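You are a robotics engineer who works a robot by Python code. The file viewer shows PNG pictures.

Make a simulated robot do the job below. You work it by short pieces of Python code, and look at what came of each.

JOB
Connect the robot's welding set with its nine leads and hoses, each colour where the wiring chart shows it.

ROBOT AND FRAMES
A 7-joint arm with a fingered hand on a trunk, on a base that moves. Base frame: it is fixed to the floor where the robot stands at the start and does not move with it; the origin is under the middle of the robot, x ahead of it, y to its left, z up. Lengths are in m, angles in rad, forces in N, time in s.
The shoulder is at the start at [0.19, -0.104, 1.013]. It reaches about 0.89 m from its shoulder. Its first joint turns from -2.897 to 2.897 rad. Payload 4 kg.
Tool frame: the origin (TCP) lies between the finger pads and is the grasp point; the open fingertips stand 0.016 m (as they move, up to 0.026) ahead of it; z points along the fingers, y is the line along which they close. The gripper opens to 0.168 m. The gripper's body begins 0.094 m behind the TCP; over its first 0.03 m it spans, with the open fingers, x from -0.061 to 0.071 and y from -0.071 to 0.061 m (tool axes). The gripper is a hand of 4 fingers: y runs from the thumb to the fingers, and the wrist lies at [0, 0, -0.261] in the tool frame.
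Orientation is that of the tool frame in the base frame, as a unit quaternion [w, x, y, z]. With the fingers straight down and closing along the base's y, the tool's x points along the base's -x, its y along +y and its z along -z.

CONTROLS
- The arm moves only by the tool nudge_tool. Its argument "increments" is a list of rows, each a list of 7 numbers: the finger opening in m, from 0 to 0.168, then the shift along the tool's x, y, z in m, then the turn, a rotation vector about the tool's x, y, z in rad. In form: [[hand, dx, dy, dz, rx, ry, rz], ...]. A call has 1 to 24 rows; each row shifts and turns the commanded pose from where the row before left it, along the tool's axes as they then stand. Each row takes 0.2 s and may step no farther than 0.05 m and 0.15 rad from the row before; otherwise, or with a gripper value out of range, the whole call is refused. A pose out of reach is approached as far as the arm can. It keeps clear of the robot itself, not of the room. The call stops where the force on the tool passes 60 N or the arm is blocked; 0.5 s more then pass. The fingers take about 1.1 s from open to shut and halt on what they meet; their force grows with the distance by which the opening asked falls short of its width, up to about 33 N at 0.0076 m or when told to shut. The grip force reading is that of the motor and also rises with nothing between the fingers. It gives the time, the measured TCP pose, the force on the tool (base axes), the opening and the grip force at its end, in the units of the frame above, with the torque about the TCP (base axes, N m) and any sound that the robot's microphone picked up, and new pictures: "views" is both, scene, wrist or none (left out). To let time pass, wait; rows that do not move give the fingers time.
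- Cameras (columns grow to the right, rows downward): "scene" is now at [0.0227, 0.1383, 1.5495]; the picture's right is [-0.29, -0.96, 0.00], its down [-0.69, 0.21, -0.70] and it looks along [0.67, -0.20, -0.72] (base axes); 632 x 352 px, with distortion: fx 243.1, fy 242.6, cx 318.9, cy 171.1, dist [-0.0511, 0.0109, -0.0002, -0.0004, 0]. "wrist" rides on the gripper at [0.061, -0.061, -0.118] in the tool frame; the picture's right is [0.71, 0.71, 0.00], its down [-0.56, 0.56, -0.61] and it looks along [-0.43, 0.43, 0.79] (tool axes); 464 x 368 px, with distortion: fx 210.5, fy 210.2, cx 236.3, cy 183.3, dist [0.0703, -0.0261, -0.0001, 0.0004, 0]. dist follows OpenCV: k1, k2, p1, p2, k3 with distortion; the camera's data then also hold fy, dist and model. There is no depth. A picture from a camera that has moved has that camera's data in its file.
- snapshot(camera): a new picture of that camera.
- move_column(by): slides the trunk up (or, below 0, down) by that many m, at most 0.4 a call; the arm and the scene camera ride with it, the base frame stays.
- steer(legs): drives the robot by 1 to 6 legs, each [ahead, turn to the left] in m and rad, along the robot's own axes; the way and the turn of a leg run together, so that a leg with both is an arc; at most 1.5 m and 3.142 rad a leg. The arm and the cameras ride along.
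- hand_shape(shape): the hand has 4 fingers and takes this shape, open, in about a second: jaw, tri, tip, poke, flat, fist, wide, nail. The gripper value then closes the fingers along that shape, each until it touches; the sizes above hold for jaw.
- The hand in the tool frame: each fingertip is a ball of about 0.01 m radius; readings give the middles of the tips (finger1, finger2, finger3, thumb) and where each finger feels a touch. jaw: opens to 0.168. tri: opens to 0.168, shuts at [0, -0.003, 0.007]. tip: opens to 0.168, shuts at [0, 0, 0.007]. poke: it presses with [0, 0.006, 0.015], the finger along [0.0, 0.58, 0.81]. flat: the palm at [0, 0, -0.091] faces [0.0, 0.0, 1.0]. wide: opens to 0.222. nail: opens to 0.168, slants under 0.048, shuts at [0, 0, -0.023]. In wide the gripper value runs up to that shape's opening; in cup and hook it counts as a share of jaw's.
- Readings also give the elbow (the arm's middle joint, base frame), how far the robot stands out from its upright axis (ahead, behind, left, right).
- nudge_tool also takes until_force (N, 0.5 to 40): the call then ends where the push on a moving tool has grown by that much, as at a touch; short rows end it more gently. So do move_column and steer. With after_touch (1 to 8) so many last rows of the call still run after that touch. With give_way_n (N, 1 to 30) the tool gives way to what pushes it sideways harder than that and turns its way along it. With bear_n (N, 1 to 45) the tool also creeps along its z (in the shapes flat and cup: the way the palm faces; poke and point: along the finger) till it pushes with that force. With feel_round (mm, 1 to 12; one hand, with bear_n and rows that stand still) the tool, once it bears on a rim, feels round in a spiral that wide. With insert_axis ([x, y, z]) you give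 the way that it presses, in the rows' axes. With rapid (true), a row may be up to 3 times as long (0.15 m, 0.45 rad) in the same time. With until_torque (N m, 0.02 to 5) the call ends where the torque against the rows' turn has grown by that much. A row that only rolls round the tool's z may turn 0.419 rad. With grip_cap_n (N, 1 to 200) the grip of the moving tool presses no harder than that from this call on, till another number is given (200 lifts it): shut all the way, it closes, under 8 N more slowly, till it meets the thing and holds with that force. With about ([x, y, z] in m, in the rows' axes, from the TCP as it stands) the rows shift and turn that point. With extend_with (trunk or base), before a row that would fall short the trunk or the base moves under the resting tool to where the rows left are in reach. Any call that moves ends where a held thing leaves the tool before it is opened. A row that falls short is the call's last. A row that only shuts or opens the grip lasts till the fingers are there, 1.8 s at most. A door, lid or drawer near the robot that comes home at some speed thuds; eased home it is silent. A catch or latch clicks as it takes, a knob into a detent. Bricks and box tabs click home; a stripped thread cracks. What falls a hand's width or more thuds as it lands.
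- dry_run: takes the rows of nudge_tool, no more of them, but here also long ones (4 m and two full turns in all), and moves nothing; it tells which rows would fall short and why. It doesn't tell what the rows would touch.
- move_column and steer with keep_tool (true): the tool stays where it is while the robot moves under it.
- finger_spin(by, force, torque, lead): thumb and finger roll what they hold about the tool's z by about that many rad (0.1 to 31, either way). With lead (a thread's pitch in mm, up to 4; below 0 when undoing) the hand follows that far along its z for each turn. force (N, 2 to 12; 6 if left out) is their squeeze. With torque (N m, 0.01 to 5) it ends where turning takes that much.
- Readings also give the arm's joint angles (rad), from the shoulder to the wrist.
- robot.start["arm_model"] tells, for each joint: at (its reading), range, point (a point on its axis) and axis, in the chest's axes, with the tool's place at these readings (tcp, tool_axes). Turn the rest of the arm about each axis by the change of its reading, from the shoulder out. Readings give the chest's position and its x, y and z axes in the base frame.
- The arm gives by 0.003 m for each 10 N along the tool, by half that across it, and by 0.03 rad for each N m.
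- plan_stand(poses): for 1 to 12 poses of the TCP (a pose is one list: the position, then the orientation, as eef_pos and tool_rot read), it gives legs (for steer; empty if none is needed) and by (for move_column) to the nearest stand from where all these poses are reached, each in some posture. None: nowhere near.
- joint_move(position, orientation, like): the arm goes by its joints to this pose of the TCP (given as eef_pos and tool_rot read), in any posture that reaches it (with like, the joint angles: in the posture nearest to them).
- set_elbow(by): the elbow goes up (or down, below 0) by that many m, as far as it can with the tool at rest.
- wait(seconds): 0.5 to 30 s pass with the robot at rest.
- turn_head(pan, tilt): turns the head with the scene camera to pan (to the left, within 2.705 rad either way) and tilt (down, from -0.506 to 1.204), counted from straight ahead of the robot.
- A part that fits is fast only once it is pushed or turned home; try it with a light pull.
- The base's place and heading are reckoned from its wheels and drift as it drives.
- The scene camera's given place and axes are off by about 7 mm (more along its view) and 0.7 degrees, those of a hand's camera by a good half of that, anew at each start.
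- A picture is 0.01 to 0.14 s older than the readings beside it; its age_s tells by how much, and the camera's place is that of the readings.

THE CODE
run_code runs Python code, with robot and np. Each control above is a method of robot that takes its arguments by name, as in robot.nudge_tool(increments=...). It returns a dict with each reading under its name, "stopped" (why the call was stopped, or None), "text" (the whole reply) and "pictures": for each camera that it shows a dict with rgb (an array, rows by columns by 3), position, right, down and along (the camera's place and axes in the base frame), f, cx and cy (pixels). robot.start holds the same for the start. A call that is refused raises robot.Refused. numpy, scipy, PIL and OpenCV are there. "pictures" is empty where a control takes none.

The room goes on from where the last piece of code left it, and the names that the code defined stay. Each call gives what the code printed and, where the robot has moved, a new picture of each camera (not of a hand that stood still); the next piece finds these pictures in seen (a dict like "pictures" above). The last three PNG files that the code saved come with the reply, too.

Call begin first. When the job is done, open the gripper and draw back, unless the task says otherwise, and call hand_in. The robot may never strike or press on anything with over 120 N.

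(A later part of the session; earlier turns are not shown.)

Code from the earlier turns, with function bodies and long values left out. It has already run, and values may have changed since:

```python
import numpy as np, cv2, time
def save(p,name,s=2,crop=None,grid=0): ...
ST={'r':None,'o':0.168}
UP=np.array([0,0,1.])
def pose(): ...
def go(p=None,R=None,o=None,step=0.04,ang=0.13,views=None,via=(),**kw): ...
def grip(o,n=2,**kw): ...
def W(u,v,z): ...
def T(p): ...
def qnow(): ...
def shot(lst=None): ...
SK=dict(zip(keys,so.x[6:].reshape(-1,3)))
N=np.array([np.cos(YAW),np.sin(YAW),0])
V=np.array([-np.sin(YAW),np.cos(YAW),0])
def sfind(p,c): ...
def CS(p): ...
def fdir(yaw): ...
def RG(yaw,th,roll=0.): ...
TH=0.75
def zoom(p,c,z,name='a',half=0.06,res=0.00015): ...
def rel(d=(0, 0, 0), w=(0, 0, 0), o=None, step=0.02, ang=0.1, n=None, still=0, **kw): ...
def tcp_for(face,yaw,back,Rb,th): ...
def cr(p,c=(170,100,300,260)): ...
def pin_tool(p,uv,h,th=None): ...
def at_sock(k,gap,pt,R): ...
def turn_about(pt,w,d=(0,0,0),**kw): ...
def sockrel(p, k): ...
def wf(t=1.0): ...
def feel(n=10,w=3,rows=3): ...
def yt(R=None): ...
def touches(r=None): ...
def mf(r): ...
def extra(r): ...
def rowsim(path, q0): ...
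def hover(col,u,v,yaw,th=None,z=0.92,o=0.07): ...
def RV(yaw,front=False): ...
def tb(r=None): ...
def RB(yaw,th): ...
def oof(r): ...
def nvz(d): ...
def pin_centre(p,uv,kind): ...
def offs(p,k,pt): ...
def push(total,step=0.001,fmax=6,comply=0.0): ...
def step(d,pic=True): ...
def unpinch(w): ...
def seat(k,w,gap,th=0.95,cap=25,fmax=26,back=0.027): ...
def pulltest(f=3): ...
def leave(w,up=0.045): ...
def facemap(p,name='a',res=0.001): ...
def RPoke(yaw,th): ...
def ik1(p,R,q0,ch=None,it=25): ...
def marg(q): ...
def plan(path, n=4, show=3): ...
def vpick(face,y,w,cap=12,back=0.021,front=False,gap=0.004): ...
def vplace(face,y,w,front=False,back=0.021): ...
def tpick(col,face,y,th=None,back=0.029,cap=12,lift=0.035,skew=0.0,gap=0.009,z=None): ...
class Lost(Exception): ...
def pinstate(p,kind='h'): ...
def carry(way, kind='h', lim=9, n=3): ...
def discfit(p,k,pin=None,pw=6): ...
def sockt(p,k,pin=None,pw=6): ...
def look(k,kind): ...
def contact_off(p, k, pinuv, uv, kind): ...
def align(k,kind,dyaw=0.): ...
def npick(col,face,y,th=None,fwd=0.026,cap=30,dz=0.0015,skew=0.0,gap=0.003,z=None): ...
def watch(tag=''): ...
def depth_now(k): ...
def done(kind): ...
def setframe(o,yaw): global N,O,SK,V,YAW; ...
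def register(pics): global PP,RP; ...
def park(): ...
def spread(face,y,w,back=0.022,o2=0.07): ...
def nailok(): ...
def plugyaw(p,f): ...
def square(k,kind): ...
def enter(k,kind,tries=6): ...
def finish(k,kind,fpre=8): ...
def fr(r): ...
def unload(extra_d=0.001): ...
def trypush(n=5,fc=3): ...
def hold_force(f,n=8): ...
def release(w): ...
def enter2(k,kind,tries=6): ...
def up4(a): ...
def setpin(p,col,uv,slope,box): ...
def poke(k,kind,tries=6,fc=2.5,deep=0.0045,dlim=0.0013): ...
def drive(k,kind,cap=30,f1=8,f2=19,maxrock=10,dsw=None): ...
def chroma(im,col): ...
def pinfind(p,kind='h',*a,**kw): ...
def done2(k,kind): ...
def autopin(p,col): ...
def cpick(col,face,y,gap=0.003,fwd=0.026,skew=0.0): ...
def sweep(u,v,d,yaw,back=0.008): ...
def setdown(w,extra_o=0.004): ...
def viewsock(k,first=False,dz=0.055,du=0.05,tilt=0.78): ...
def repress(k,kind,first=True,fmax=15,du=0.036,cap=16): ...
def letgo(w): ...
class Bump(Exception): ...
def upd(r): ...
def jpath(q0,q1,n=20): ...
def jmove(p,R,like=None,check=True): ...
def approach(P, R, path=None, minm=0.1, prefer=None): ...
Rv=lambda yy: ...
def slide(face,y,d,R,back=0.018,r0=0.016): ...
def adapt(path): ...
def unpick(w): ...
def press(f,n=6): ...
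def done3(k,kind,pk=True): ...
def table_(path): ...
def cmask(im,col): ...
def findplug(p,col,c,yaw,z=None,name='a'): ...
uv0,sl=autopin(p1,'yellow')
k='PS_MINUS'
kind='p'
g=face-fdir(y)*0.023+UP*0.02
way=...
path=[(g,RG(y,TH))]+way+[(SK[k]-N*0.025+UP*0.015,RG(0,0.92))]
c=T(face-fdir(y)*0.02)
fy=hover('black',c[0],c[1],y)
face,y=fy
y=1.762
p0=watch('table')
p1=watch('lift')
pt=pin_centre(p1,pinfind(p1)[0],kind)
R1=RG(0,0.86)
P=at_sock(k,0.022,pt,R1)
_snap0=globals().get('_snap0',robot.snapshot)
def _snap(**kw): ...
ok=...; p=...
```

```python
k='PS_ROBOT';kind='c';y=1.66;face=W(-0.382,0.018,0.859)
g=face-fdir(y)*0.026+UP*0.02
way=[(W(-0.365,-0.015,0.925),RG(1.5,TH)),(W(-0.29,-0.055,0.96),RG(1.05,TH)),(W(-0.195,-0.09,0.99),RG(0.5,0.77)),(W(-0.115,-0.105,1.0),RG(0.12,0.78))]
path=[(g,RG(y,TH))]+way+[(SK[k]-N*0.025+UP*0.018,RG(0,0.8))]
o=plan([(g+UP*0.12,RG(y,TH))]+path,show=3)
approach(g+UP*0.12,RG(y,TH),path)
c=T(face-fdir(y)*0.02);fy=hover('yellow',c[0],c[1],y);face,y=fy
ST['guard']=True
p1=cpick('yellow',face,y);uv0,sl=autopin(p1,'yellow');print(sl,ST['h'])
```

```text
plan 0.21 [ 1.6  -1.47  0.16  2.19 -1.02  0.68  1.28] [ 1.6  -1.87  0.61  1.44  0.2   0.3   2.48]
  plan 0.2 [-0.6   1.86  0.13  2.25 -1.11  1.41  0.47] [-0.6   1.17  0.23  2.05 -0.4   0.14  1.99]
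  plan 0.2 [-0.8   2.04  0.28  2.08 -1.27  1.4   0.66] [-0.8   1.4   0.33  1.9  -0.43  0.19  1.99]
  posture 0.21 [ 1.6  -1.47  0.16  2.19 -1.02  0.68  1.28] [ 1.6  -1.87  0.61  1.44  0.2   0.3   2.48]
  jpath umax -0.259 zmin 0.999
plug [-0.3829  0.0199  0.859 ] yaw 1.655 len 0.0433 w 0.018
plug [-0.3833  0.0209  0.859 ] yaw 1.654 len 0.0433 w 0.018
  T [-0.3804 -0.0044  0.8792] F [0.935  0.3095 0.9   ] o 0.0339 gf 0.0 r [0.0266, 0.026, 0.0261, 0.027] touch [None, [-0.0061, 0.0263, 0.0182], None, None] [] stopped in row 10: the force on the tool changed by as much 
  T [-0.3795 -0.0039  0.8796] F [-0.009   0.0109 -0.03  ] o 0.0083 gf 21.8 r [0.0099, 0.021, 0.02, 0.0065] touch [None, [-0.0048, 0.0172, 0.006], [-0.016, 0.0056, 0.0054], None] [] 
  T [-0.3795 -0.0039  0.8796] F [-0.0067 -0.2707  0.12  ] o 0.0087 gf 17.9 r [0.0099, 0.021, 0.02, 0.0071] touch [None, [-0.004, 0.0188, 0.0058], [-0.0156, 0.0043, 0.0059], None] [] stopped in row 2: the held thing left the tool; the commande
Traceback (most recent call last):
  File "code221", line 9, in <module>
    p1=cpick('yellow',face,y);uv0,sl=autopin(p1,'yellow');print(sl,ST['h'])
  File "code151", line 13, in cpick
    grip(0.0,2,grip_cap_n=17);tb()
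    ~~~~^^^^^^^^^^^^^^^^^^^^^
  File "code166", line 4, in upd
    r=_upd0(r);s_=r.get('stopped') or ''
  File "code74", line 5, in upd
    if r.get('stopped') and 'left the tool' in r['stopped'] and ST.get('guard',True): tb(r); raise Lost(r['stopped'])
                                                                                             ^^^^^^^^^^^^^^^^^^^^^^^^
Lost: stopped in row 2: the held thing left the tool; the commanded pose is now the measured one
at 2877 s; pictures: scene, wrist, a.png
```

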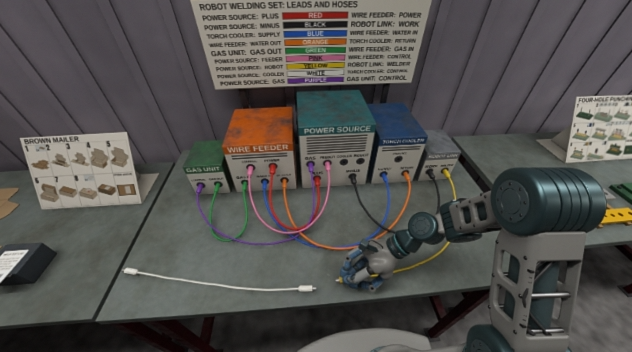

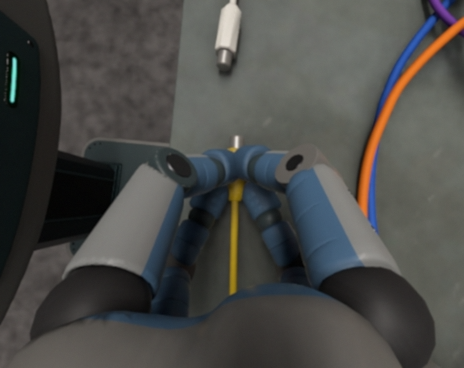

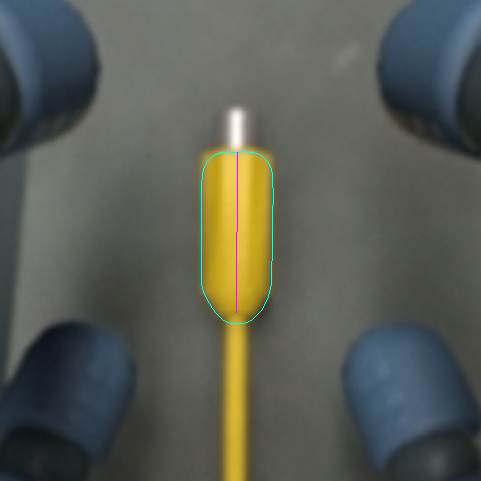

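```python
ST['guard']=False
r=rel(UP*0.012,step=0.004,still=3);tb()
r=rel(still=10);tb()
p1=shot();save(p1,'a',8,crop=(205,120,265,215),grid=5);uv0,sl=autopin(p1,'yellow');print(sl,ST['h'])
```

```text
T [-0.379  -0.0036  0.8911] F [-0.0855 -0.0518 -0.16  ] o 0.0087 gf 16.5 r [0.0099, 0.021, 0.02, 0.0071] touch [None, [-0.0045, 0.0178, 0.005], [-0.0167, 0.005, 0.0062], None] [] 
  T [-0.379  -0.0036  0.8911] F [ 0.0638 -0.0666 -0.1   ] o 0.0087 gf 17.3 r [0.0099, 0.021, 0.02, 0.0071] touch [None, [-0.0065, 0.018, 0.0062], [-0.0161, 0.005, 0.0052], None] [] 
  pin [236.28 135.62] contrast 114 rear x 235.22
-0.018860118950595597 -0.020600000000000063
at 2884 s; pictures: scene, wrist, a.png
```

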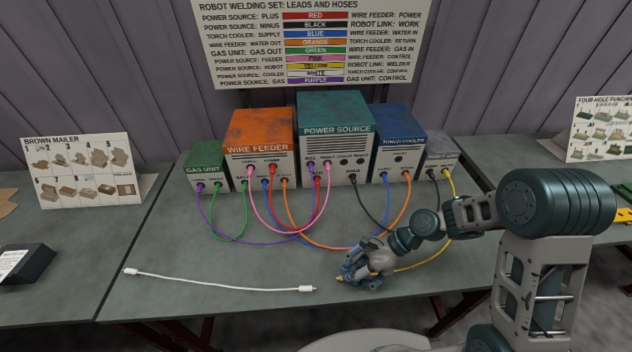

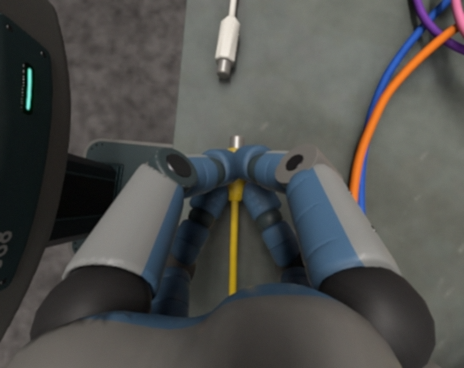

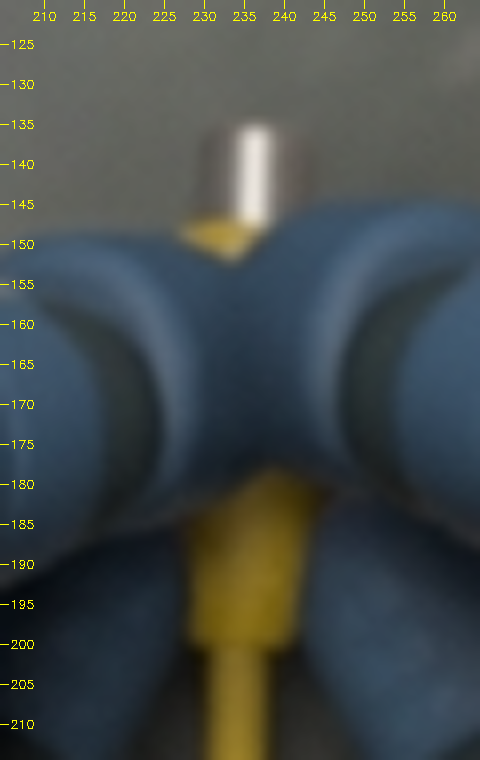

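```python
setpin(p1,'yellow',uv0,sl,(222,142,246,154));ST['guard']=True;ST['h']=-0.0205
pt=pin_centre(p1,uv0,kind);R1=RG(0.02,0.80);P=at_sock(k,0.022,pt,R1);print(T(P))
p=carry(way+[(P,R1)],kind,lim=3);print(qnow())
save(p,'b',4,crop=(160,60,310,230))
```

```text
[-0.0594 -0.1066  0.9998]
   at [-0.3669 -0.0163  0.9257] 1.51 pin [236.2 135.6] r [0.021, 0.02] [-0.5 -0.2 -0.4] q7 1.075
   at [-0.3272 -0.0359  0.9419] 1.28 pin [236.1 135.7] r [0.021, 0.02] [ 0.   0.2 -0.5] q7 1.246
   at [-0.2903 -0.0546  0.9609] 1.05 pin [236.8 135.9] r [0.021, 0.02] [ 0.2 -0.2 -0.3] q7 1.443
   at [-0.2431 -0.0724  0.9747] 0.77 pin [236.  135.9] r [0.021, 0.02] [ 0.3 -0.1 -0.6] q7 1.717
   at [-0.1954 -0.0897  0.9893] 0.5 pin [236. 136.] r [0.021, 0.02] [-0.2  0.1 -0.2] q7 2.019
   at [-0.1541 -0.0972  0.9956] 0.31 pin [236.  136.1] r [0.021, 0.02] [-0.  -0.4 -0.3] q7 2.253
   at [-0.1168 -0.1045  0.9986] 0.12 pin [236.  136.1] r [0.021, 0.02] [ 0.3  0.1 -0.3] q7 2.47
   at [-0.0575 -0.1083  1.0015] 0.02 pin [235.9 136.1] r [0.021, 0.02] [-0.   0.1 -0.5] q7 2.536
[ 1.129 -1.433  0.239  2.03   0.199  0.093  2.536]
at 2908 s; pictures: scene, wrist, b.png
```

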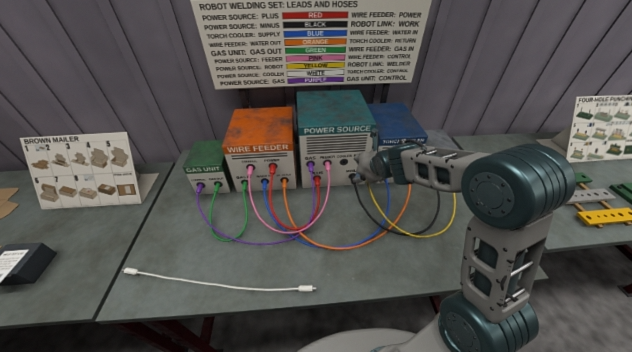

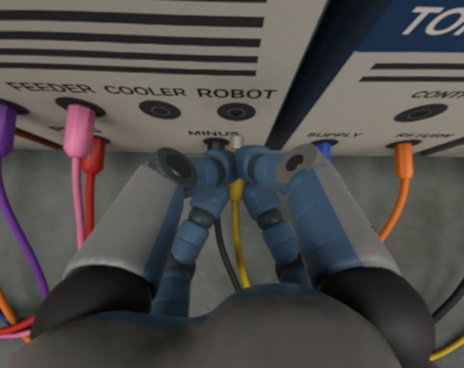

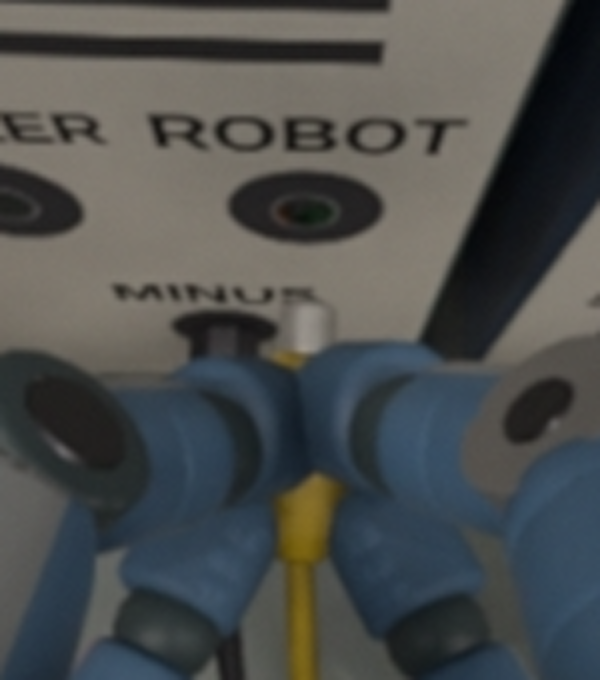

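```python
ST['pin']['uv']=ST['pin']['uv']+[0.3,0];ST['guard']=False
ok=enter2(k,kind,5);print(ok,T(pose()[0]),ST['z0'],yt(),qnow())
if ok:
    ok=drive(k,kind,cap=21,maxrock=5,dsw=0.0045);print(ok)
    p=shot();save(p,'b',5,crop=(180,90,290,220))
    if ok: s=done3(k,kind)
```

```text
far [ 0.0225  0.0004 -0.0014] 421 [236.2 136.1]
 near [0.0053 0.0007 0.0013] 297 [236.3 136. ] [-0.0655 -0.1543 -0.32  ]
  [0.0022 0.     0.0013] yaw 0.032
  try 0 moved 0.005 [-0.0337 -0.1072  0.9984] F [-3.3  0.6 -0.2] depth 0.002 off [ 0.06 -1.86] pin-hole [ 0.18 -3.16] 269
True [-0.0337 -0.1072  0.9985] 0.9986 (0.018798413695780905, 0.7944119688347695, -0.0010492259948247649) [ 1.087 -1.365  0.302  1.948  0.18   0.112  2.515]
   [-10.2   0.    0.2] [-0.0327 -0.1057  0.9991] dep 0.0035 [ 0.017  0.787 -0.001] r [0.0177, 0.0148] [] 
     rock [-0.   -0.04 -0.  ] [-7.8  0.7  0.6] []
   [-7.8  0.7  0.6] [-0.0336 -0.1065  0.9985] dep 0.0038 [ 0.02   0.834 -0.001] r [0.0177, 0.0148] [] 
     rock [-0.   -0.04 -0.  ] [-8.1  0.2  3.4] []
   [-8.1  0.2  3.4] [-0.0326 -0.1071  0.997 ] dep 0.0043 [0.016 0.87  0.005] r [0.0177, 0.0148] [] 
     rock [0.    0.    0.035] [-9.5  0.9  2.3] []
   [-9.5  0.9  2.3] [-0.0324 -0.1078  0.9967] dep 0.0042 [0.046 0.875 0.001] r [0.0177, 0.0148] [] 
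     rock [ 0.    0.   -0.07] [-7.4 -0.6  1.1] []
   [-7.4 -0.6  1.1] [-0.0316 -0.106   0.9971] dep 0.0045 [-0.019  0.873  0.004] r [0.0177, 0.0148] [] 
False
at 2945 s; pictures: scene, wrist, a.png, b.png
```

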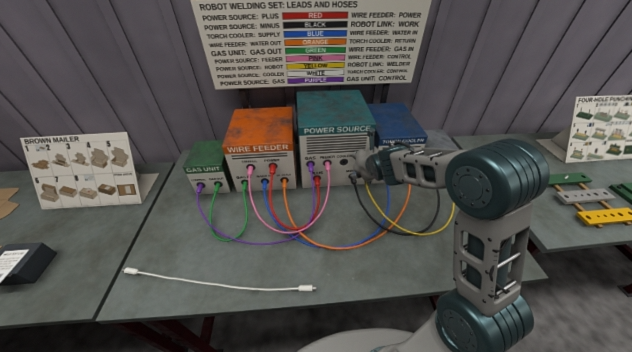

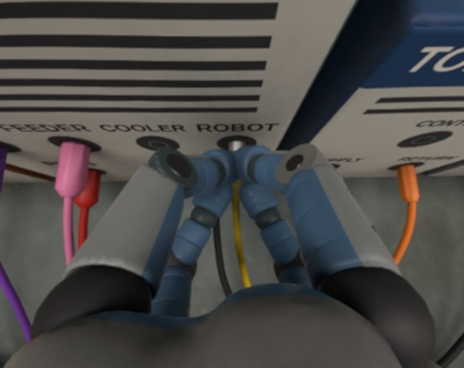

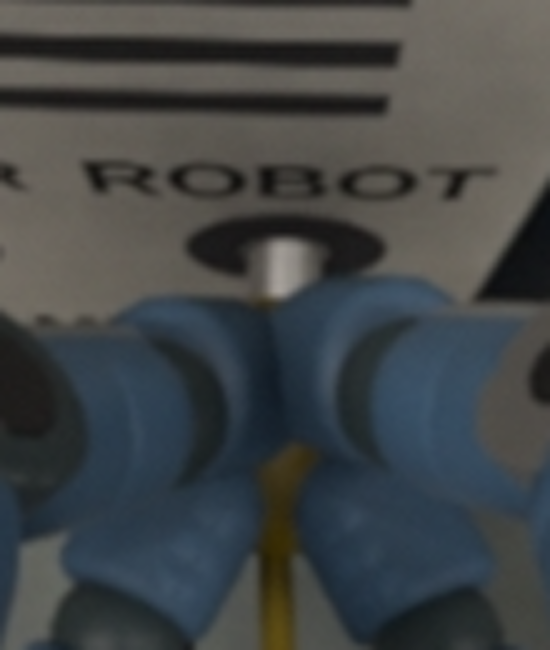

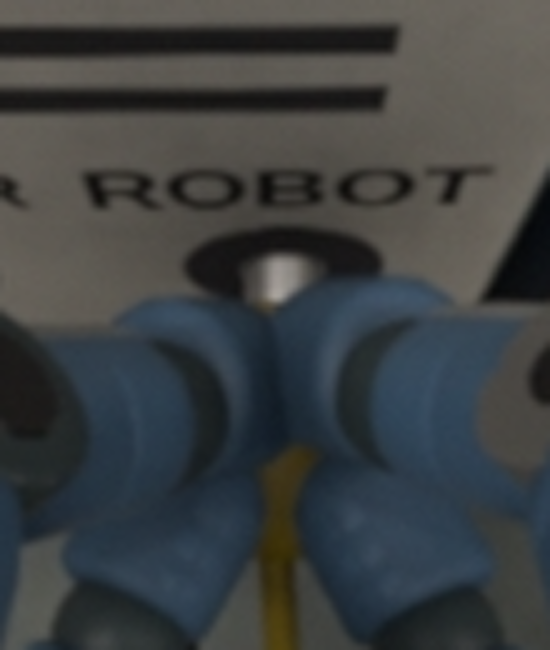

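```python
c=ST['pt']-pose()[1].T@N*0.002
turn_about(c,UP*0.035,ang=0.02)
for i in range(5):
    turn_about(c,V*0.04,ang=0.02);r=rel(still=2);f1=fr(r);r=hold_force(7.5,3);dep=depth_now(k)
    print(f1,fr(r),T(r['eef_pos']),round(dep,4),np.round(yt(),3),extra(r),[round(float(np.hypot(*x[:2])),4) for x in r['fingertips'][1:3]])
    if dep>0.0068 or extra(r) or fr(r)[2]<-2.2: break
p=shot();save(p,'a',5,crop=(180,90,290,220))
```

```text
[-8.5  0.   0.1] [-8.5  0.   0.1] [-0.0322 -0.1063  0.9974] 0.0047 [0.013 0.836 0.004] [] [0.0177, 0.0148]
[-6.8  0.6 -0.4] [-6.8  0.6 -0.4] [-0.0299 -0.1068  1.0006] 0.0049 [0.014 0.796 0.   ] [] [0.0177, 0.0148]
[-5.5  0.5  0.1] [-8.2  1.   0.2] [-0.029  -0.1057  0.9999] 0.0057 [ 0.02   0.749 -0.001] [] [0.0177, 0.0148]
[-7.7  0.8  0.4] [-7.7  0.8  0.4] [-0.0284 -0.106   1.001 ] 0.0061 [ 0.023  0.71  -0.003] [] [0.0177, 0.0148]
[-7.7  0.3  0.3] [-7.7  0.3  0.3] [-0.0259 -0.1056  1.0025] 0.0067 [ 0.023  0.675 -0.005] [] [0.0177, 0.0148]
at 2965 s; pictures: scene, wrist, a.png
```

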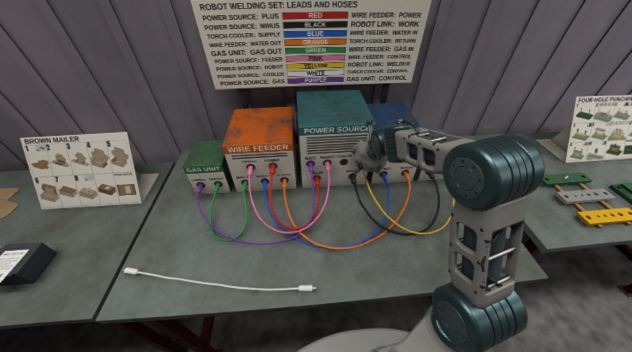

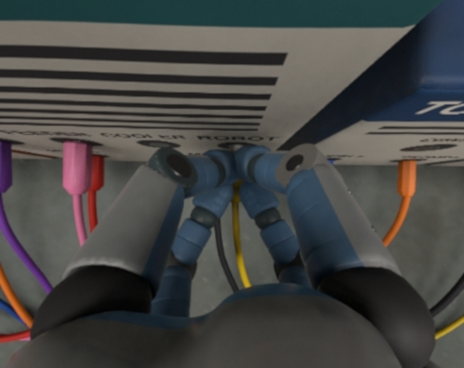

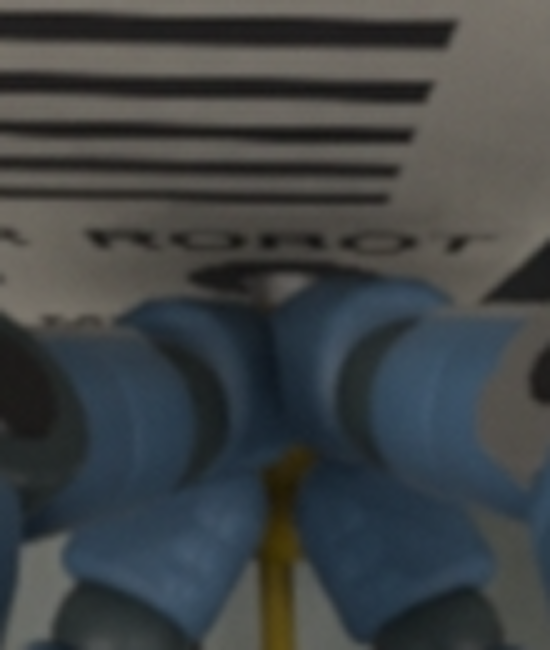

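```python
r=rel(-N*0.002,still=2);print(fr(r))
r=grip(0.0,2,grip_cap_n=2.5);print(fr(r))
r=rel(-N*0.003,o=oof(0.021),n=1,still=2);print(fr(r))
r=rel(-N*0.005,o=oof(0.027),n=2,still=1);print(fr(r))
r=rel(-N*0.007,o=oof(0.032),n=2,still=2,grip_cap_n=200);print(fr(r))
p=shot();save(p,'a',5,crop=(180,100,290,230))
```

```text
[-3.2  0.9  0. ]
[-2.6  0.6  0.2]
[ 0.1 -0.   0.3]
[ 1.   0.2 -0.2]
[-0.1 -0.   0.1]
at 2972 s; pictures: scene, wrist, a.png
```

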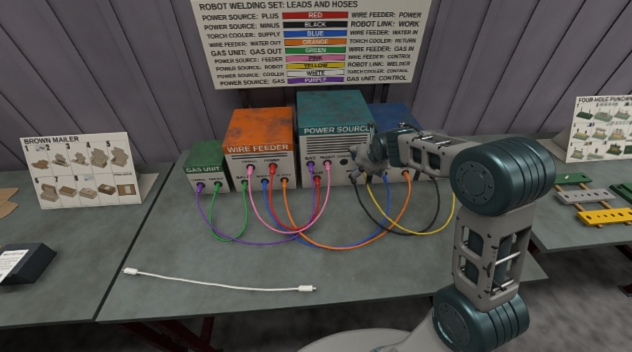

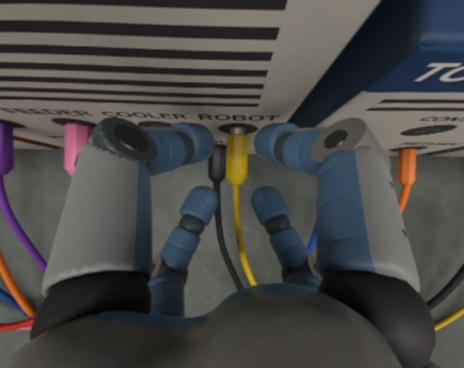

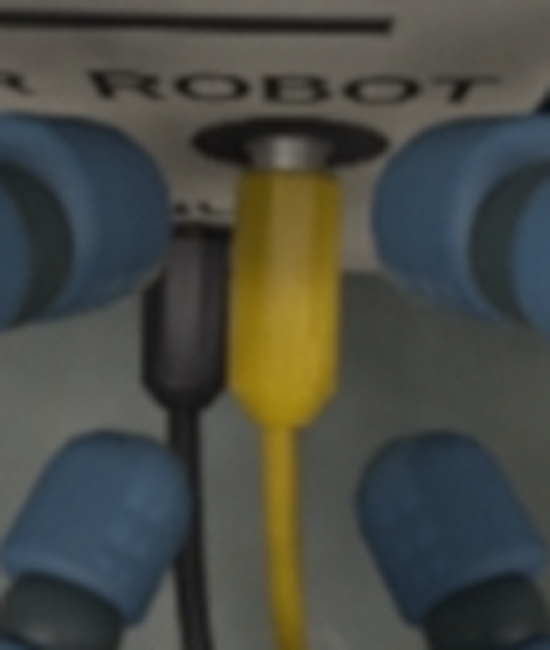

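```python
pa,pb=seat(k,0.018,0.006,cap=22,fmax=22,back=0.026)
save(np.hstack([cr(x,(180,100,290,230)) for x in (pa,pb)]),'b',4)
```

```text
adj [ 0.0023 -0.0009 -0.0068] 250
  T [-0.0361 -0.1072  0.9846] F [0.2374 0.3684 0.13  ] o 0.0452 gf 0.0 r [0.0323, 0.0317, 0.0322, 0.0322] touch [None, None, None, None] [] 
  T [-0.0361 -0.1073  0.9848] F [-0.2715 -0.1038  0.08  ] o 0.0147 gf 15.5 r [0.0153, 0.0177, 0.0184, 0.0138] touch [[0.0085, -0.0009, 0.0087], [-0.0011, 0.0124, 0.0062], [-0.0117, 0.001, 0.0059], [0.0003, -0.0081, 0.0096]] [] 
    [-0.0357 -0.1075  0.985 ] [-3.6  0.1  0.7] o 0.0151 22.4 [] 
    [-0.0356 -0.1075  0.9849] [-6.4  0.   2.1] o 0.015 21.8 [] 
    [-0.0344 -0.108   0.9841] [-9.6  0.1  2.2] o 0.015 22.7 [] 
    [-0.0349 -0.1073  0.9853] [-11.7   0.3   2. ] o 0.015 21.9 [] 
    [-0.0309 -0.1084  0.9855] [-9.2  0.5  1.7] o 0.0158 22.3 ['heard: snap'] 
    [-0.0309 -0.1083  0.9857] [-9.1 -0.   2.1] o 0.015 22.2 [] 
  T [-0.0309 -0.1083  0.9857] F [-9.1175 -0.0335  1.92  ] o 0.015 gf 22.2 r [0.0141, 0.0188, 0.0184, 0.0137] touch [[0.0078, -0.0005, 0.008], [-0.0015, 0.0119, 0.0055], [-0.0122, 0.0011, 0.0051], [0.0002, -0.0077, 0.0086]] []
at 2986 s; pictures: scene, wrist, b.png
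```

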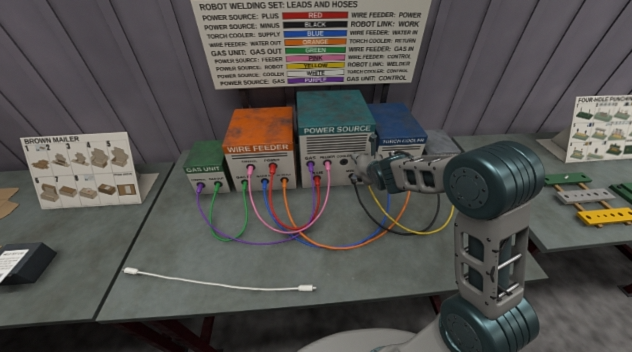

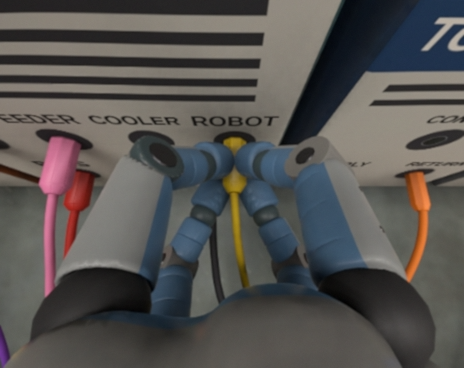

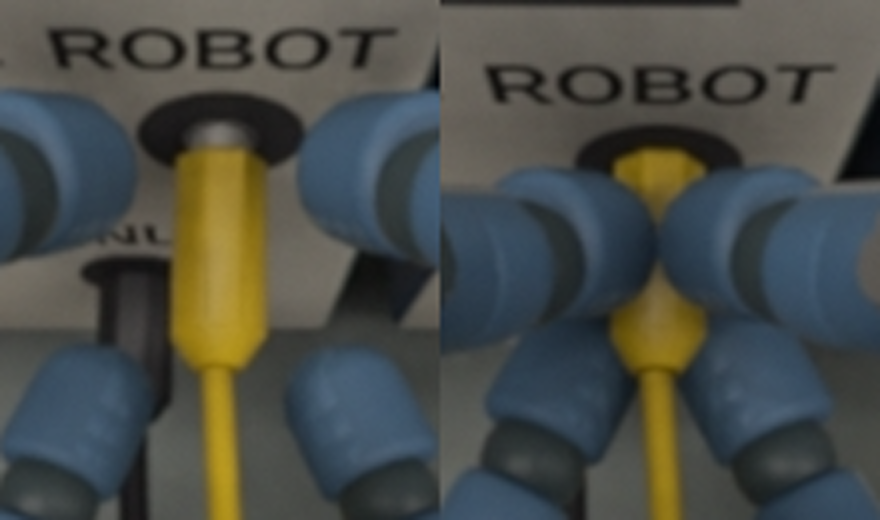

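```python
s=done3(k,kind)
```

```text
press [-15.4  -0.5   2. ] [-0.0305 -0.1084  0.9857] []
   pull [-0.0311 -0.1084  0.9856] [-7.3 -0.1  2.3] []
   pull [-0.031  -0.108   0.9858] [ 1.9 -0.2  1.8] []
   pull [-0.031  -0.108   0.9859] [3.  0.  1.2] []
  press [-10.4   0.5   2.2] [-0.0304 -0.1083  0.9853] []
  soft [-3.1  0.2  1. ] 3.3
  rel [0.  0.1 0.3] 0.1
  rel [0.2 0.1 0.4]
  rel [ 0.1 -0.5 -0.2]
  T [-0.0492 -0.1092  1.0224] F [-0.4791  1.2532  0.    ] o 0.0459 gf 0.1 r [0.0334, 0.0331, 0.032, 0.033] touch [None, None, None, None] [] 
  jpath umax -0.153 zmin 1.128
at 3017 s; pictures: scene, wrist, a.png, map.png
```

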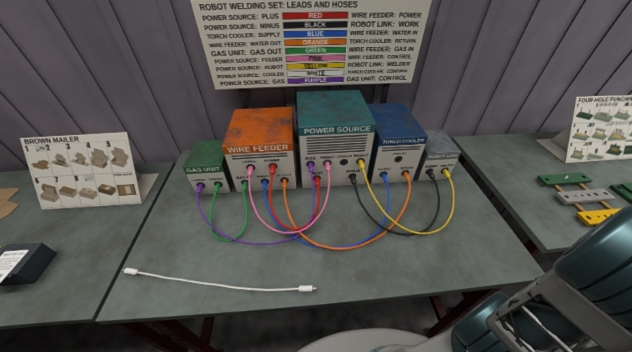

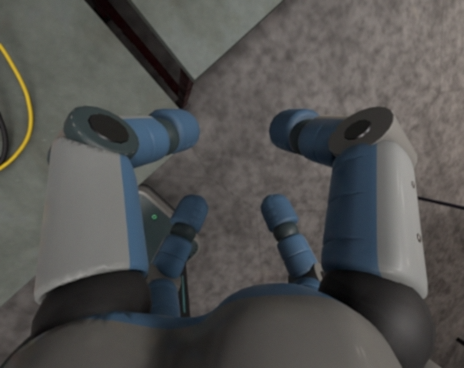

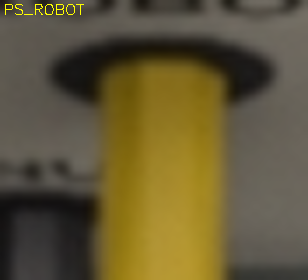

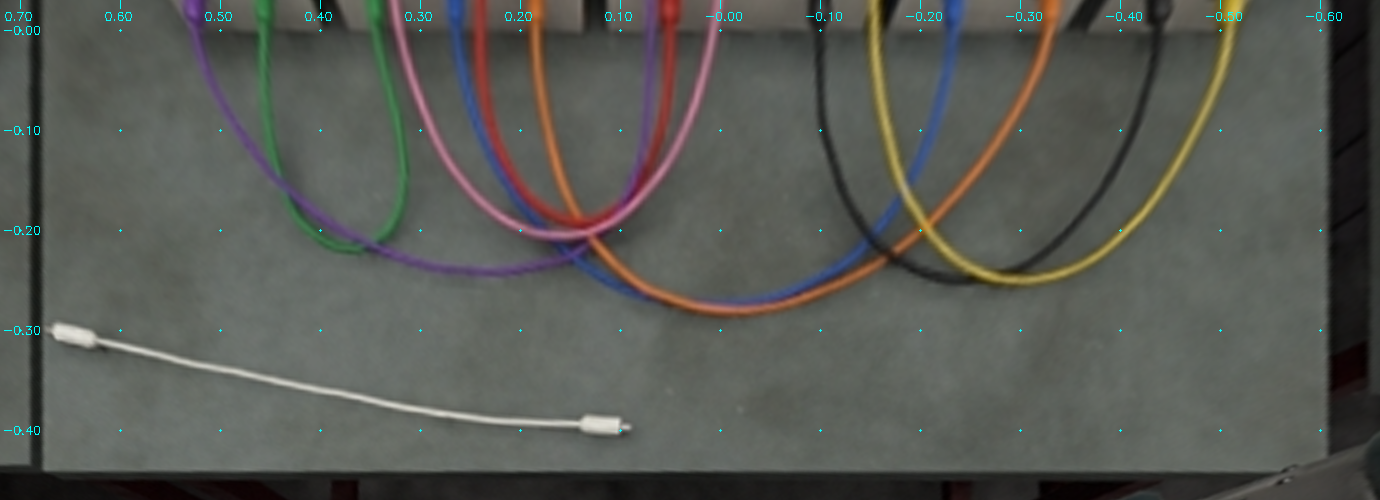

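```python
y=-1.64;face=W(-0.396,0.099,0.859)
g=face-fdir(y)*0.022;g[2]=0.94
vw=[(W(-0.385,0.0,0.905),RV(-1.57)),(W(-0.375,-0.2,0.905),RV(-1.55)),(W(-0.35,-0.37,0.905),RV(-1.45)),(W(-0.33,-0.465,0.905),RV(-1.38))]
path=[(g,RV(y)),(g-UP*0.07,RV(y))]+vw
o=plan([(g+UP*0.12,RV(y))]+path,show=3)
approach(g+UP*0.12,RV(y),path)
go(g,o=0.06);rel(still=2)
p=shot();fy=findplug(p,'white',face-fdir(y)*0.02,y,z=0.859);face,y=fy
ST['guard']=True
vpick(face,y,0.018,cap=13,back=0.023,gap=0.002)
for P_,R_ in vw:
    r=go(P_,R_,step=0.015,ang=0.06,until_force=3);tb()
    if r['stopped']: break
else:
    setdown(0.018);y2=-1.38
    fc=pose()[0]+fdir(y2)*0.023;fc[2]=0.859
    p=shot();fy=findplug(p,'white',fc-fdir(y2)*0.02,y2,z=0.859);face,y=fy
```

```text
plan -0.02 [ 1.2  -2.25  0.19  1.59  0.    1.37  1.89] [ 1.2  -0.4   0.36  1.92  0.    0.86 -0.21]
  plan -0.03 [ 1.4  -2.39  0.28  1.46  0.    1.4   1.84] [ 1.4  -0.67  0.41  1.84  0.    0.89 -0.14]
  plan -0.13 [ 1.   -2.1   0.08  1.72  0.    1.34  1.95] [ 1.   -0.11  0.33  1.96  0.    0.85 -0.3 ]
Traceback (most recent call last):
  File "code229", line 6, in <module>
    approach(g+UP*0.12,RV(y),path)
    ~~~~~~~~^^^^^^^^^^^^^^^^^^^^^^
  File "code168", line 5, in approach
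    if o[0][0]<minm: raise Bump('no posture: %.2f'%o[0][0])
                     ^^^^^^^^^^^^^^^^^^^^^^^^^^^^^^^^^^^^^^
Bump: no posture: -0.02
at 3017 s; pictures: none, as the robot has not moved
```

```python
vw=[(W(-0.365,0.03,0.915),RV(-1.5)),(W(-0.35,-0.1,0.915),RV(-1.55)),(W(-0.35,-0.25,0.91),RV(-1.55)),(W(-0.34,-0.38,0.905),RV(-1.48)),(W(-0.325,-0.465,0.905),RV(-1.38))]
path=[(g,RV(y)),(g-UP*0.07,RV(y))]+vw
for x in [(g+UP*0.12,RV(y))]+path:
    o=plan([x],show=0);print(np.round(T(x[0]),2),sorted([(round(a[1][0],1),round(a[0],2)) for a in o if a[0]>0.03 and a[1][0]>0]))
o=plan([(g+UP*0.12,RV(y))]+path,show=3)
```

```text
[-0.39  0.12  1.06] [(0.2, 0.37), (0.4, 0.48), (0.6, 0.58), (0.8, 0.41), (1.0, 0.26), (1.2, 0.11)]
[-0.39  0.12  0.94] [(0.2, 0.07), (0.4, 0.19), (0.6, 0.32), (0.8, 0.41), (1.0, 0.26), (1.2, 0.11)]
[-0.39  0.12  0.87] [(0.4, 0.11), (0.6, 0.25), (0.8, 0.38), (1.0, 0.26), (1.2, 0.11)]
[-0.36  0.03  0.92] [(0.6, 0.04), (0.8, 0.17), (1.0, 0.3), (1.2, 0.34), (1.4, 0.19), (1.6, 0.04)]
[-0.35 -0.1   0.92] [(1.0, 0.04), (1.2, 0.17), (1.4, 0.3), (1.6, 0.39)]
[-0.35 -0.25  0.91] [(1.2, 0.1), (1.4, 0.22), (1.6, 0.35)]
[-0.34 -0.38  0.9 ] [(0.2, 0.48), (0.4, 0.38), (0.6, 0.31), (0.8, 0.28), (1.0, 0.3), (1.2, 0.35), (1.4, 0.45), (1.6, 0.57)]
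[-0.33 -0.46  0.9 ] [(0.2, 0.9), (0.4, 0.76), (0.6, 0.67), (0.8, 0.62), (1.0, 0.62), (1.2, 0.66), (1.4, 0.75), (1.6, 0.87)]
  plan 0.08 [ 1.2  -2.25  0.19  1.59  0.    1.37  1.89] [ 1.2  -0.41  0.37  1.91  0.    0.87 -0.2 ]
  plan -0.03 [ 1.   -2.1   0.08  1.72  0.    1.34  1.95] [ 1.   -0.12  0.34  1.95  0.    0.85 -0.29]
  plan -0.03 [ 1.4  -2.39  0.28  1.46  0.    1.4   1.84] [ 1.4  -0.68  0.43  1.82  0.    0.9  -0.13]
at 3017 s; pictures: none, as the robot has not moved
```

```python
o=plan([(g+UP*0.12,RV(y)),(g,RV(y))],show=0);x=min(o,key=lambda a:abs(a[1][0]-1.0)+(a[0]<0.1)*9)
jmove(g+UP*0.12,RV(y),x[1]);print(qnow())
go(g,o=0.06);rel(still=2)
p=shot();fy=findplug(p,'white',face-fdir(y)*0.02,y,z=0.859);face,y=fy
ST['guard']=True
vpick(face,y,0.018,cap=13,back=0.023,gap=0.002)
for P_,R_ in vw:
    r=go(P_,R_,step=0.015,ang=0.06,until_force=3);print(T(r['eef_pos']),np.round(mf(r),1),qnow(),r['stopped'])
    if r['stopped']: break
else:
    setdown(0.018);y2=-1.38
    fc=pose()[0]+fdir(y2)*0.023;fc[2]=0.859
    p=shot();fy=findplug(p,'white',fc-fdir(y2)*0.02,y2,z=0.859);face,y=fy
```

```text
jpath umax -0.202 zmin 1.06
[ 0.99  -2.094  0.082  1.723  0.01   1.337  1.943]
plug [-0.3973  0.0943  0.859 ] yaw -1.636 len 0.047 w 0.0175
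  T [-0.3965  0.1175  0.8672] F [ 0.4484 -0.5468  0.7   ] o 0.0345 gf 0.1 r [0.026, 0.0255, 0.027, 0.0268] touch [None, None, [-0.0288, -0.0015, 0.0178], None] [] stopped in row 7: the force on the tool changed by as much a
  T [-0.3965  0.1175  0.8671] F [ 0.0708 -0.0974  0.56  ] o 0.0276 gf 13.3 r [0.0166, 0.0213, 0.0206, 0.0175] touch [[0.0142, -0.003, 0.0032], [-0.0041, 0.0157, 0.0063], [-0.0162, 0.0038, 0.0063], [0.0029, -0.0154, 0.0036]] [] 
  T [-0.3962  0.1171  0.8974] F [ 0.2789 -0.2285 -0.3   ] o 0.0277 gf 12.9 r [0.0166, 0.0213, 0.0206, 0.0182] touch [[0.0144, -0.0025, 0.0037], [-0.0034, 0.0161, 0.0059], [-0.016, 0.0045, 0.0055], [0.0033, -0.0147, 0.0044]] [] 
[-0.3649  0.0301  0.9141] [-0.6  0.5 -0.1] [ 1.066 -1.911  0.12   2.217  0.     0.81   1.552] None
[-0.3507 -0.0989  0.9159] [-0.  -0.3 -0.6] [ 1.279 -1.695  0.01   2.349  0.002  0.777  1.171] None
[-0.3488 -0.2513  0.9104] [-0.1 -0.4 -0.2] [ 1.475 -1.346  0.079  2.29   0.009  0.777  0.625] None
[-0.3415 -0.3816  0.9046] [ 0.6  0.5 -0.9] [ 1.628 -1.134  0.328  1.976 -0.003  0.84   0.197] None
[-0.324  -0.4626  0.9046] [-0.4 -1.  -0.5] [ 1.587 -0.929  0.497  1.712 -0.005  0.932 -0.068] None
  T [-0.3255 -0.4643  0.8682] F [-0.1499  0.5172  1.    ] o 0.0265 gf 11.6 r [0.0182, 0.0208, 0.0208, 0.0168] touch [[0.0157, -0.003, 0.0046], [-0.0027, 0.0146, 0.0066], [-0.0153, 0.0036, 0.0058], [0.0031, -0.0146, 0.0048]] [] stopped in row 12: the force on the tool changed by as much 
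plug [-0.3229 -0.4806  0.859 ] yaw -1.401 len 0.0468 w 0.0178
at 3063 s; pictures: scene, wrist, a.png
```

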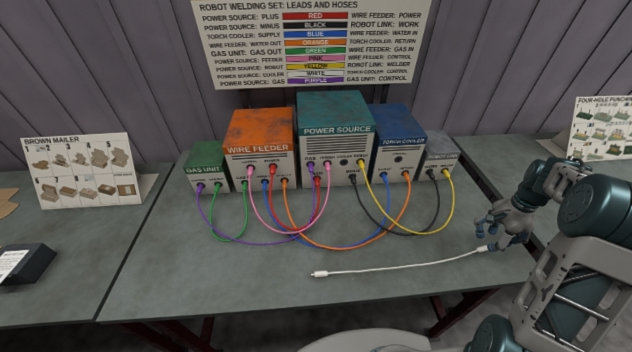

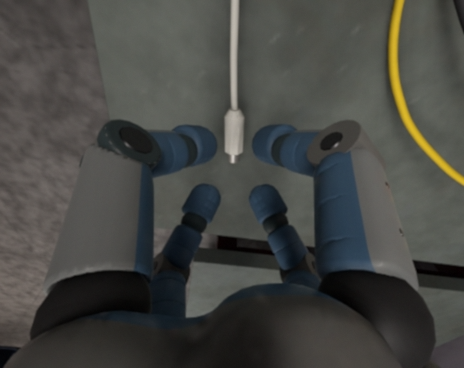

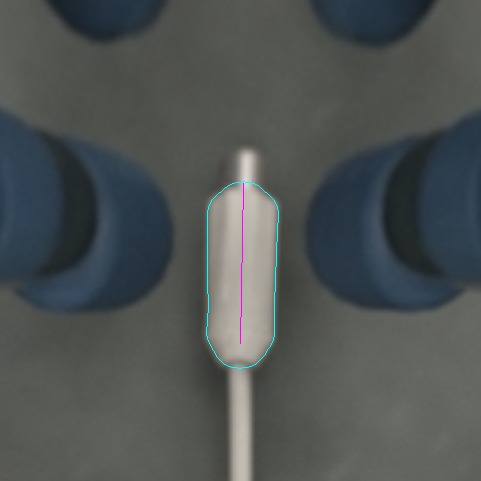

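```python
k='TC_CONTROL';kind='c'
go(W(-0.34,-0.43,1.07),step=0.03)
g=face-fdir(y)*0.026+UP*0.02
way=[(W(-0.31,-0.445,0.925),RG(-1.25,TH)),(W(-0.26,-0.39,0.965),RG(-0.85,TH)),(W(-0.185,-0.315,0.995),RG(-0.4,0.77)),(W(-0.11,-0.265,1.0),RG(-0.1,0.79))]
path=[(g,RG(y,TH))]+way+[(SK[k]-N*0.025+UP*0.018,RG(0,0.8))]
o=plan([(g+UP*0.15,RG(y,TH))]+path,show=3)
approach(g+UP*0.15,RG(y,TH),path)
c=T(face-fdir(y)*0.02);fy=hover('white',c[0],c[1],y);print(fy and (T(fy[0]),fy[1]))
```

```text
plan 0.4 [-0.6   1.7   0.24  1.88  0.21  0.28  2.52] [-0.6   1.51  0.56  1.58 -0.65  0.36  1.88]
  plan 0.36 [-0.8   1.88  0.36  1.72  0.23  0.33  2.52] [-0.8   1.71  0.69  1.36 -0.68  0.43  1.94]
  plan 0.32 [-0.4   1.5   0.13  2.03  0.2   0.24  2.52] [-0.4   1.29  0.45  1.76 -0.63  0.3   1.85]
  posture 0.32 [-0.4   1.5   0.13  2.03  0.2   0.24  2.52] [-0.4   1.29  0.45  1.76 -0.63  0.3   1.85]
  jpath umax -0.233 zmin 1.025
plug [-0.3225 -0.477   0.859 ] yaw -1.381 len 0.0428 w 0.0173
(array([-0.3225, -0.477 ,  0.859 ]), -1.3810100037072097)
at 3071 s; pictures: scene, wrist, a.png
```

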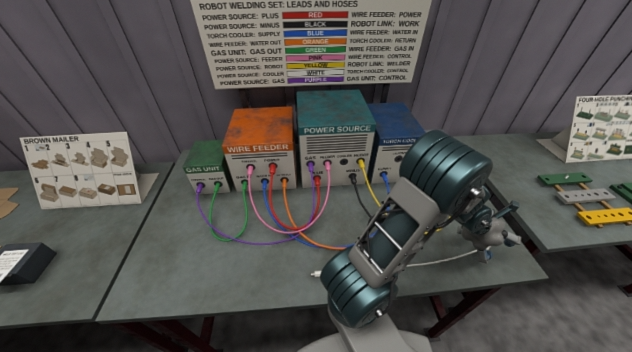

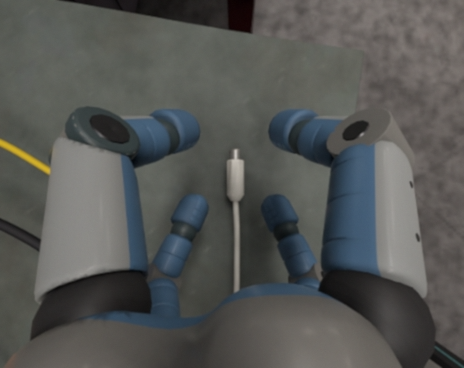

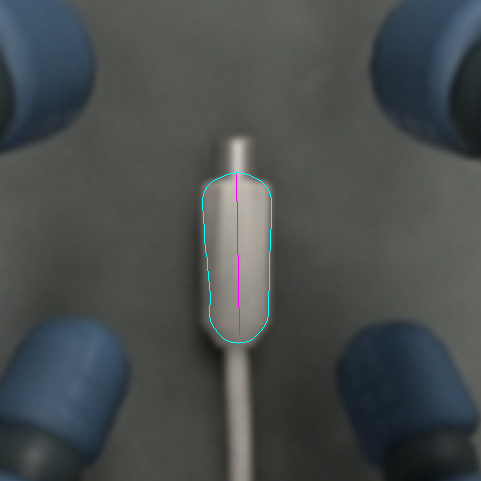

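```python
def cpick(col,face,y,gap=0.003,fwd=0.026,skew=0.0,dz=0.0):
    ST['guard']=False
    p=npick(col,face,y,fwd=fwd,cap=21,dz=dz,gap=gap,skew=skew)
    grip(0.0,2,grip_cap_n=17);tb()
    rel(UP*0.012,step=0.004,still=4);tb();ST['guard']=True
    p1=shot();save(p1,'a',8,crop=(205,120,265,215),grid=5)
    return p1
face,y=fy
p1=cpick('white',face,y,fwd=0.0275);uv0,sl=autopin(p1,'white');print(sl,ST['h'])
```

```text
plug [-0.3231 -0.4779  0.859 ] yaw -1.346 len 0.0327 w 0.0174
  T [-0.3276 -0.4506  0.8791] F [1.2139 0.081  1.5   ] o 0.0339 gf 0.1 r [0.0262, 0.0253, 0.0255, 0.0276] touch [None, None, [-0.0267, 0.0061, 0.0178], None] [] stopped in row 9: the force on the tool changed by as much a
  T [-0.3287 -0.4509  0.8782] F [0.0576 0.0747 0.31  ] o 0.0082 gf 20.8 r [0.0095, 0.0198, 0.0207, 0.0068] touch [None, [-0.005, 0.0165, 0.0061], [-0.0153, 0.005, 0.0056], None] [] 
  T [-0.3287 -0.4509  0.8782] F [-0.0591  0.3173 -0.03  ] o 0.0088 gf 17.2 r [0.0102, 0.0198, 0.0207, 0.0068] touch [None, [-0.0054, 0.016, 0.0065], [-0.0172, 0.005, 0.0051], None] [] 
  T [-0.3275 -0.4494  0.8907] F [-0.0289  0.0129 -0.39  ] o 0.0087 gf 17.1 r [0.0102, 0.0198, 0.0207, 0.0068] touch [None, [-0.0055, 0.0166, 0.0066], [-0.0164, 0.0057, 0.0051], None] [] 
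  pin [235.31 135.27] contrast 116 rear x 234.02
-0.022704730655533193 -0.019199999999999995
at 3084 s; pictures: scene, wrist, a.png
```

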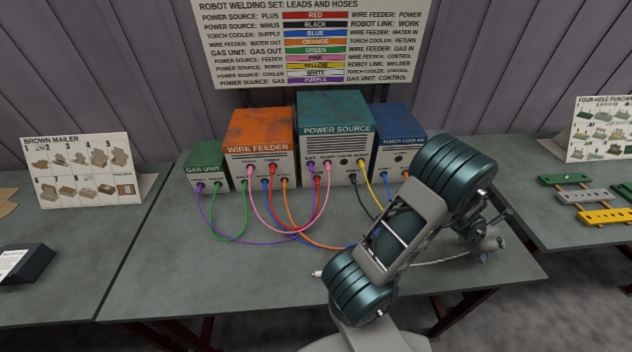

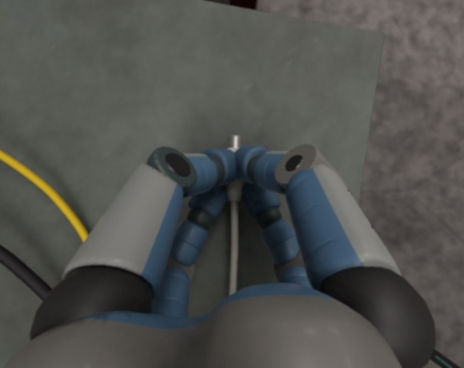

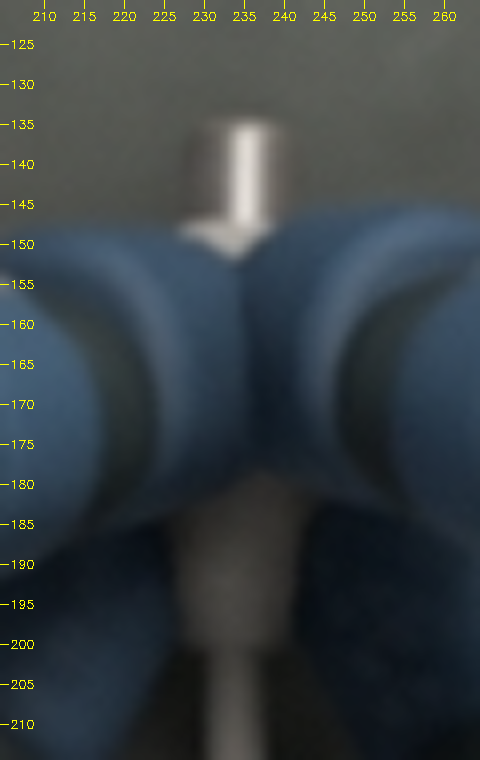

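```python
uv0=np.array([234.7,135.2]);setpin(p1,'white',uv0,-0.012,(224,188,244,208));ST['guard']=True;ST['h']=-0.0195
pt=pin_centre(p1,uv0,kind);R1=RG(0.01,0.79);P=at_sock(k,0.022,pt,R1);print(T(P))
p=carry(way+[(P,R1)],kind,lim=3.5);print(qnow(),ST['pin']['score'])
save(p,'a',8,crop=(205,90,265,215),grid=5)
```

```text
[-0.0598 -0.2548  0.9997]
   (tracker unsure 0.54 )
   at [-0.3117 -0.4459  0.9245] -1.24 pin [234.7 135.2] r [0.0198, 0.0207] [ 0.1 -0.1 -0.6] q7 2.416
   (tracker unsure 0.35 )
   at [-0.2842 -0.4182  0.945 ] -1.05 pin [234.7 135.2] r [0.0198, 0.0207] [-0.3 -0.  -0.1] q7 2.234
   (tracker unsure 0.48 )
   at [-0.26   -0.3888  0.9654] -0.85 pin [234.7 135.2] r [0.0198, 0.0207] [0.2 0.2 0.1] q7 2.054
   (tracker unsure 0.65 )
   at [-0.2221 -0.3521  0.9804] -0.63 pin [234.7 135.2] r [0.0198, 0.0207] [ 0.2 -0.2  0.2] q7 1.918
   at [-0.1861 -0.3148  0.995 ] -0.39 pin [234.8 134.9] r [0.0198, 0.0207] [-0.2  0.1 -0.2] q7 1.803
   (tracker unsure 0.86 )
   at [-0.1095 -0.2657  0.9981] -0.1 pin [234.8 134.9] r [0.0198, 0.0207] [ 0.1  0.  -0.2] q7 1.745
   at [-0.0608 -0.2563  1.0015] 0.01 pin [234.9 135.1] r [0.0198, 0.0207] [ 0.   0.2 -0.3] q7 1.77
[-0.293  1.246  0.319  1.944 -0.66   0.286  1.77 ] 0.9461008310317993
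at 3096 s; pictures: scene, wrist, a.png
```

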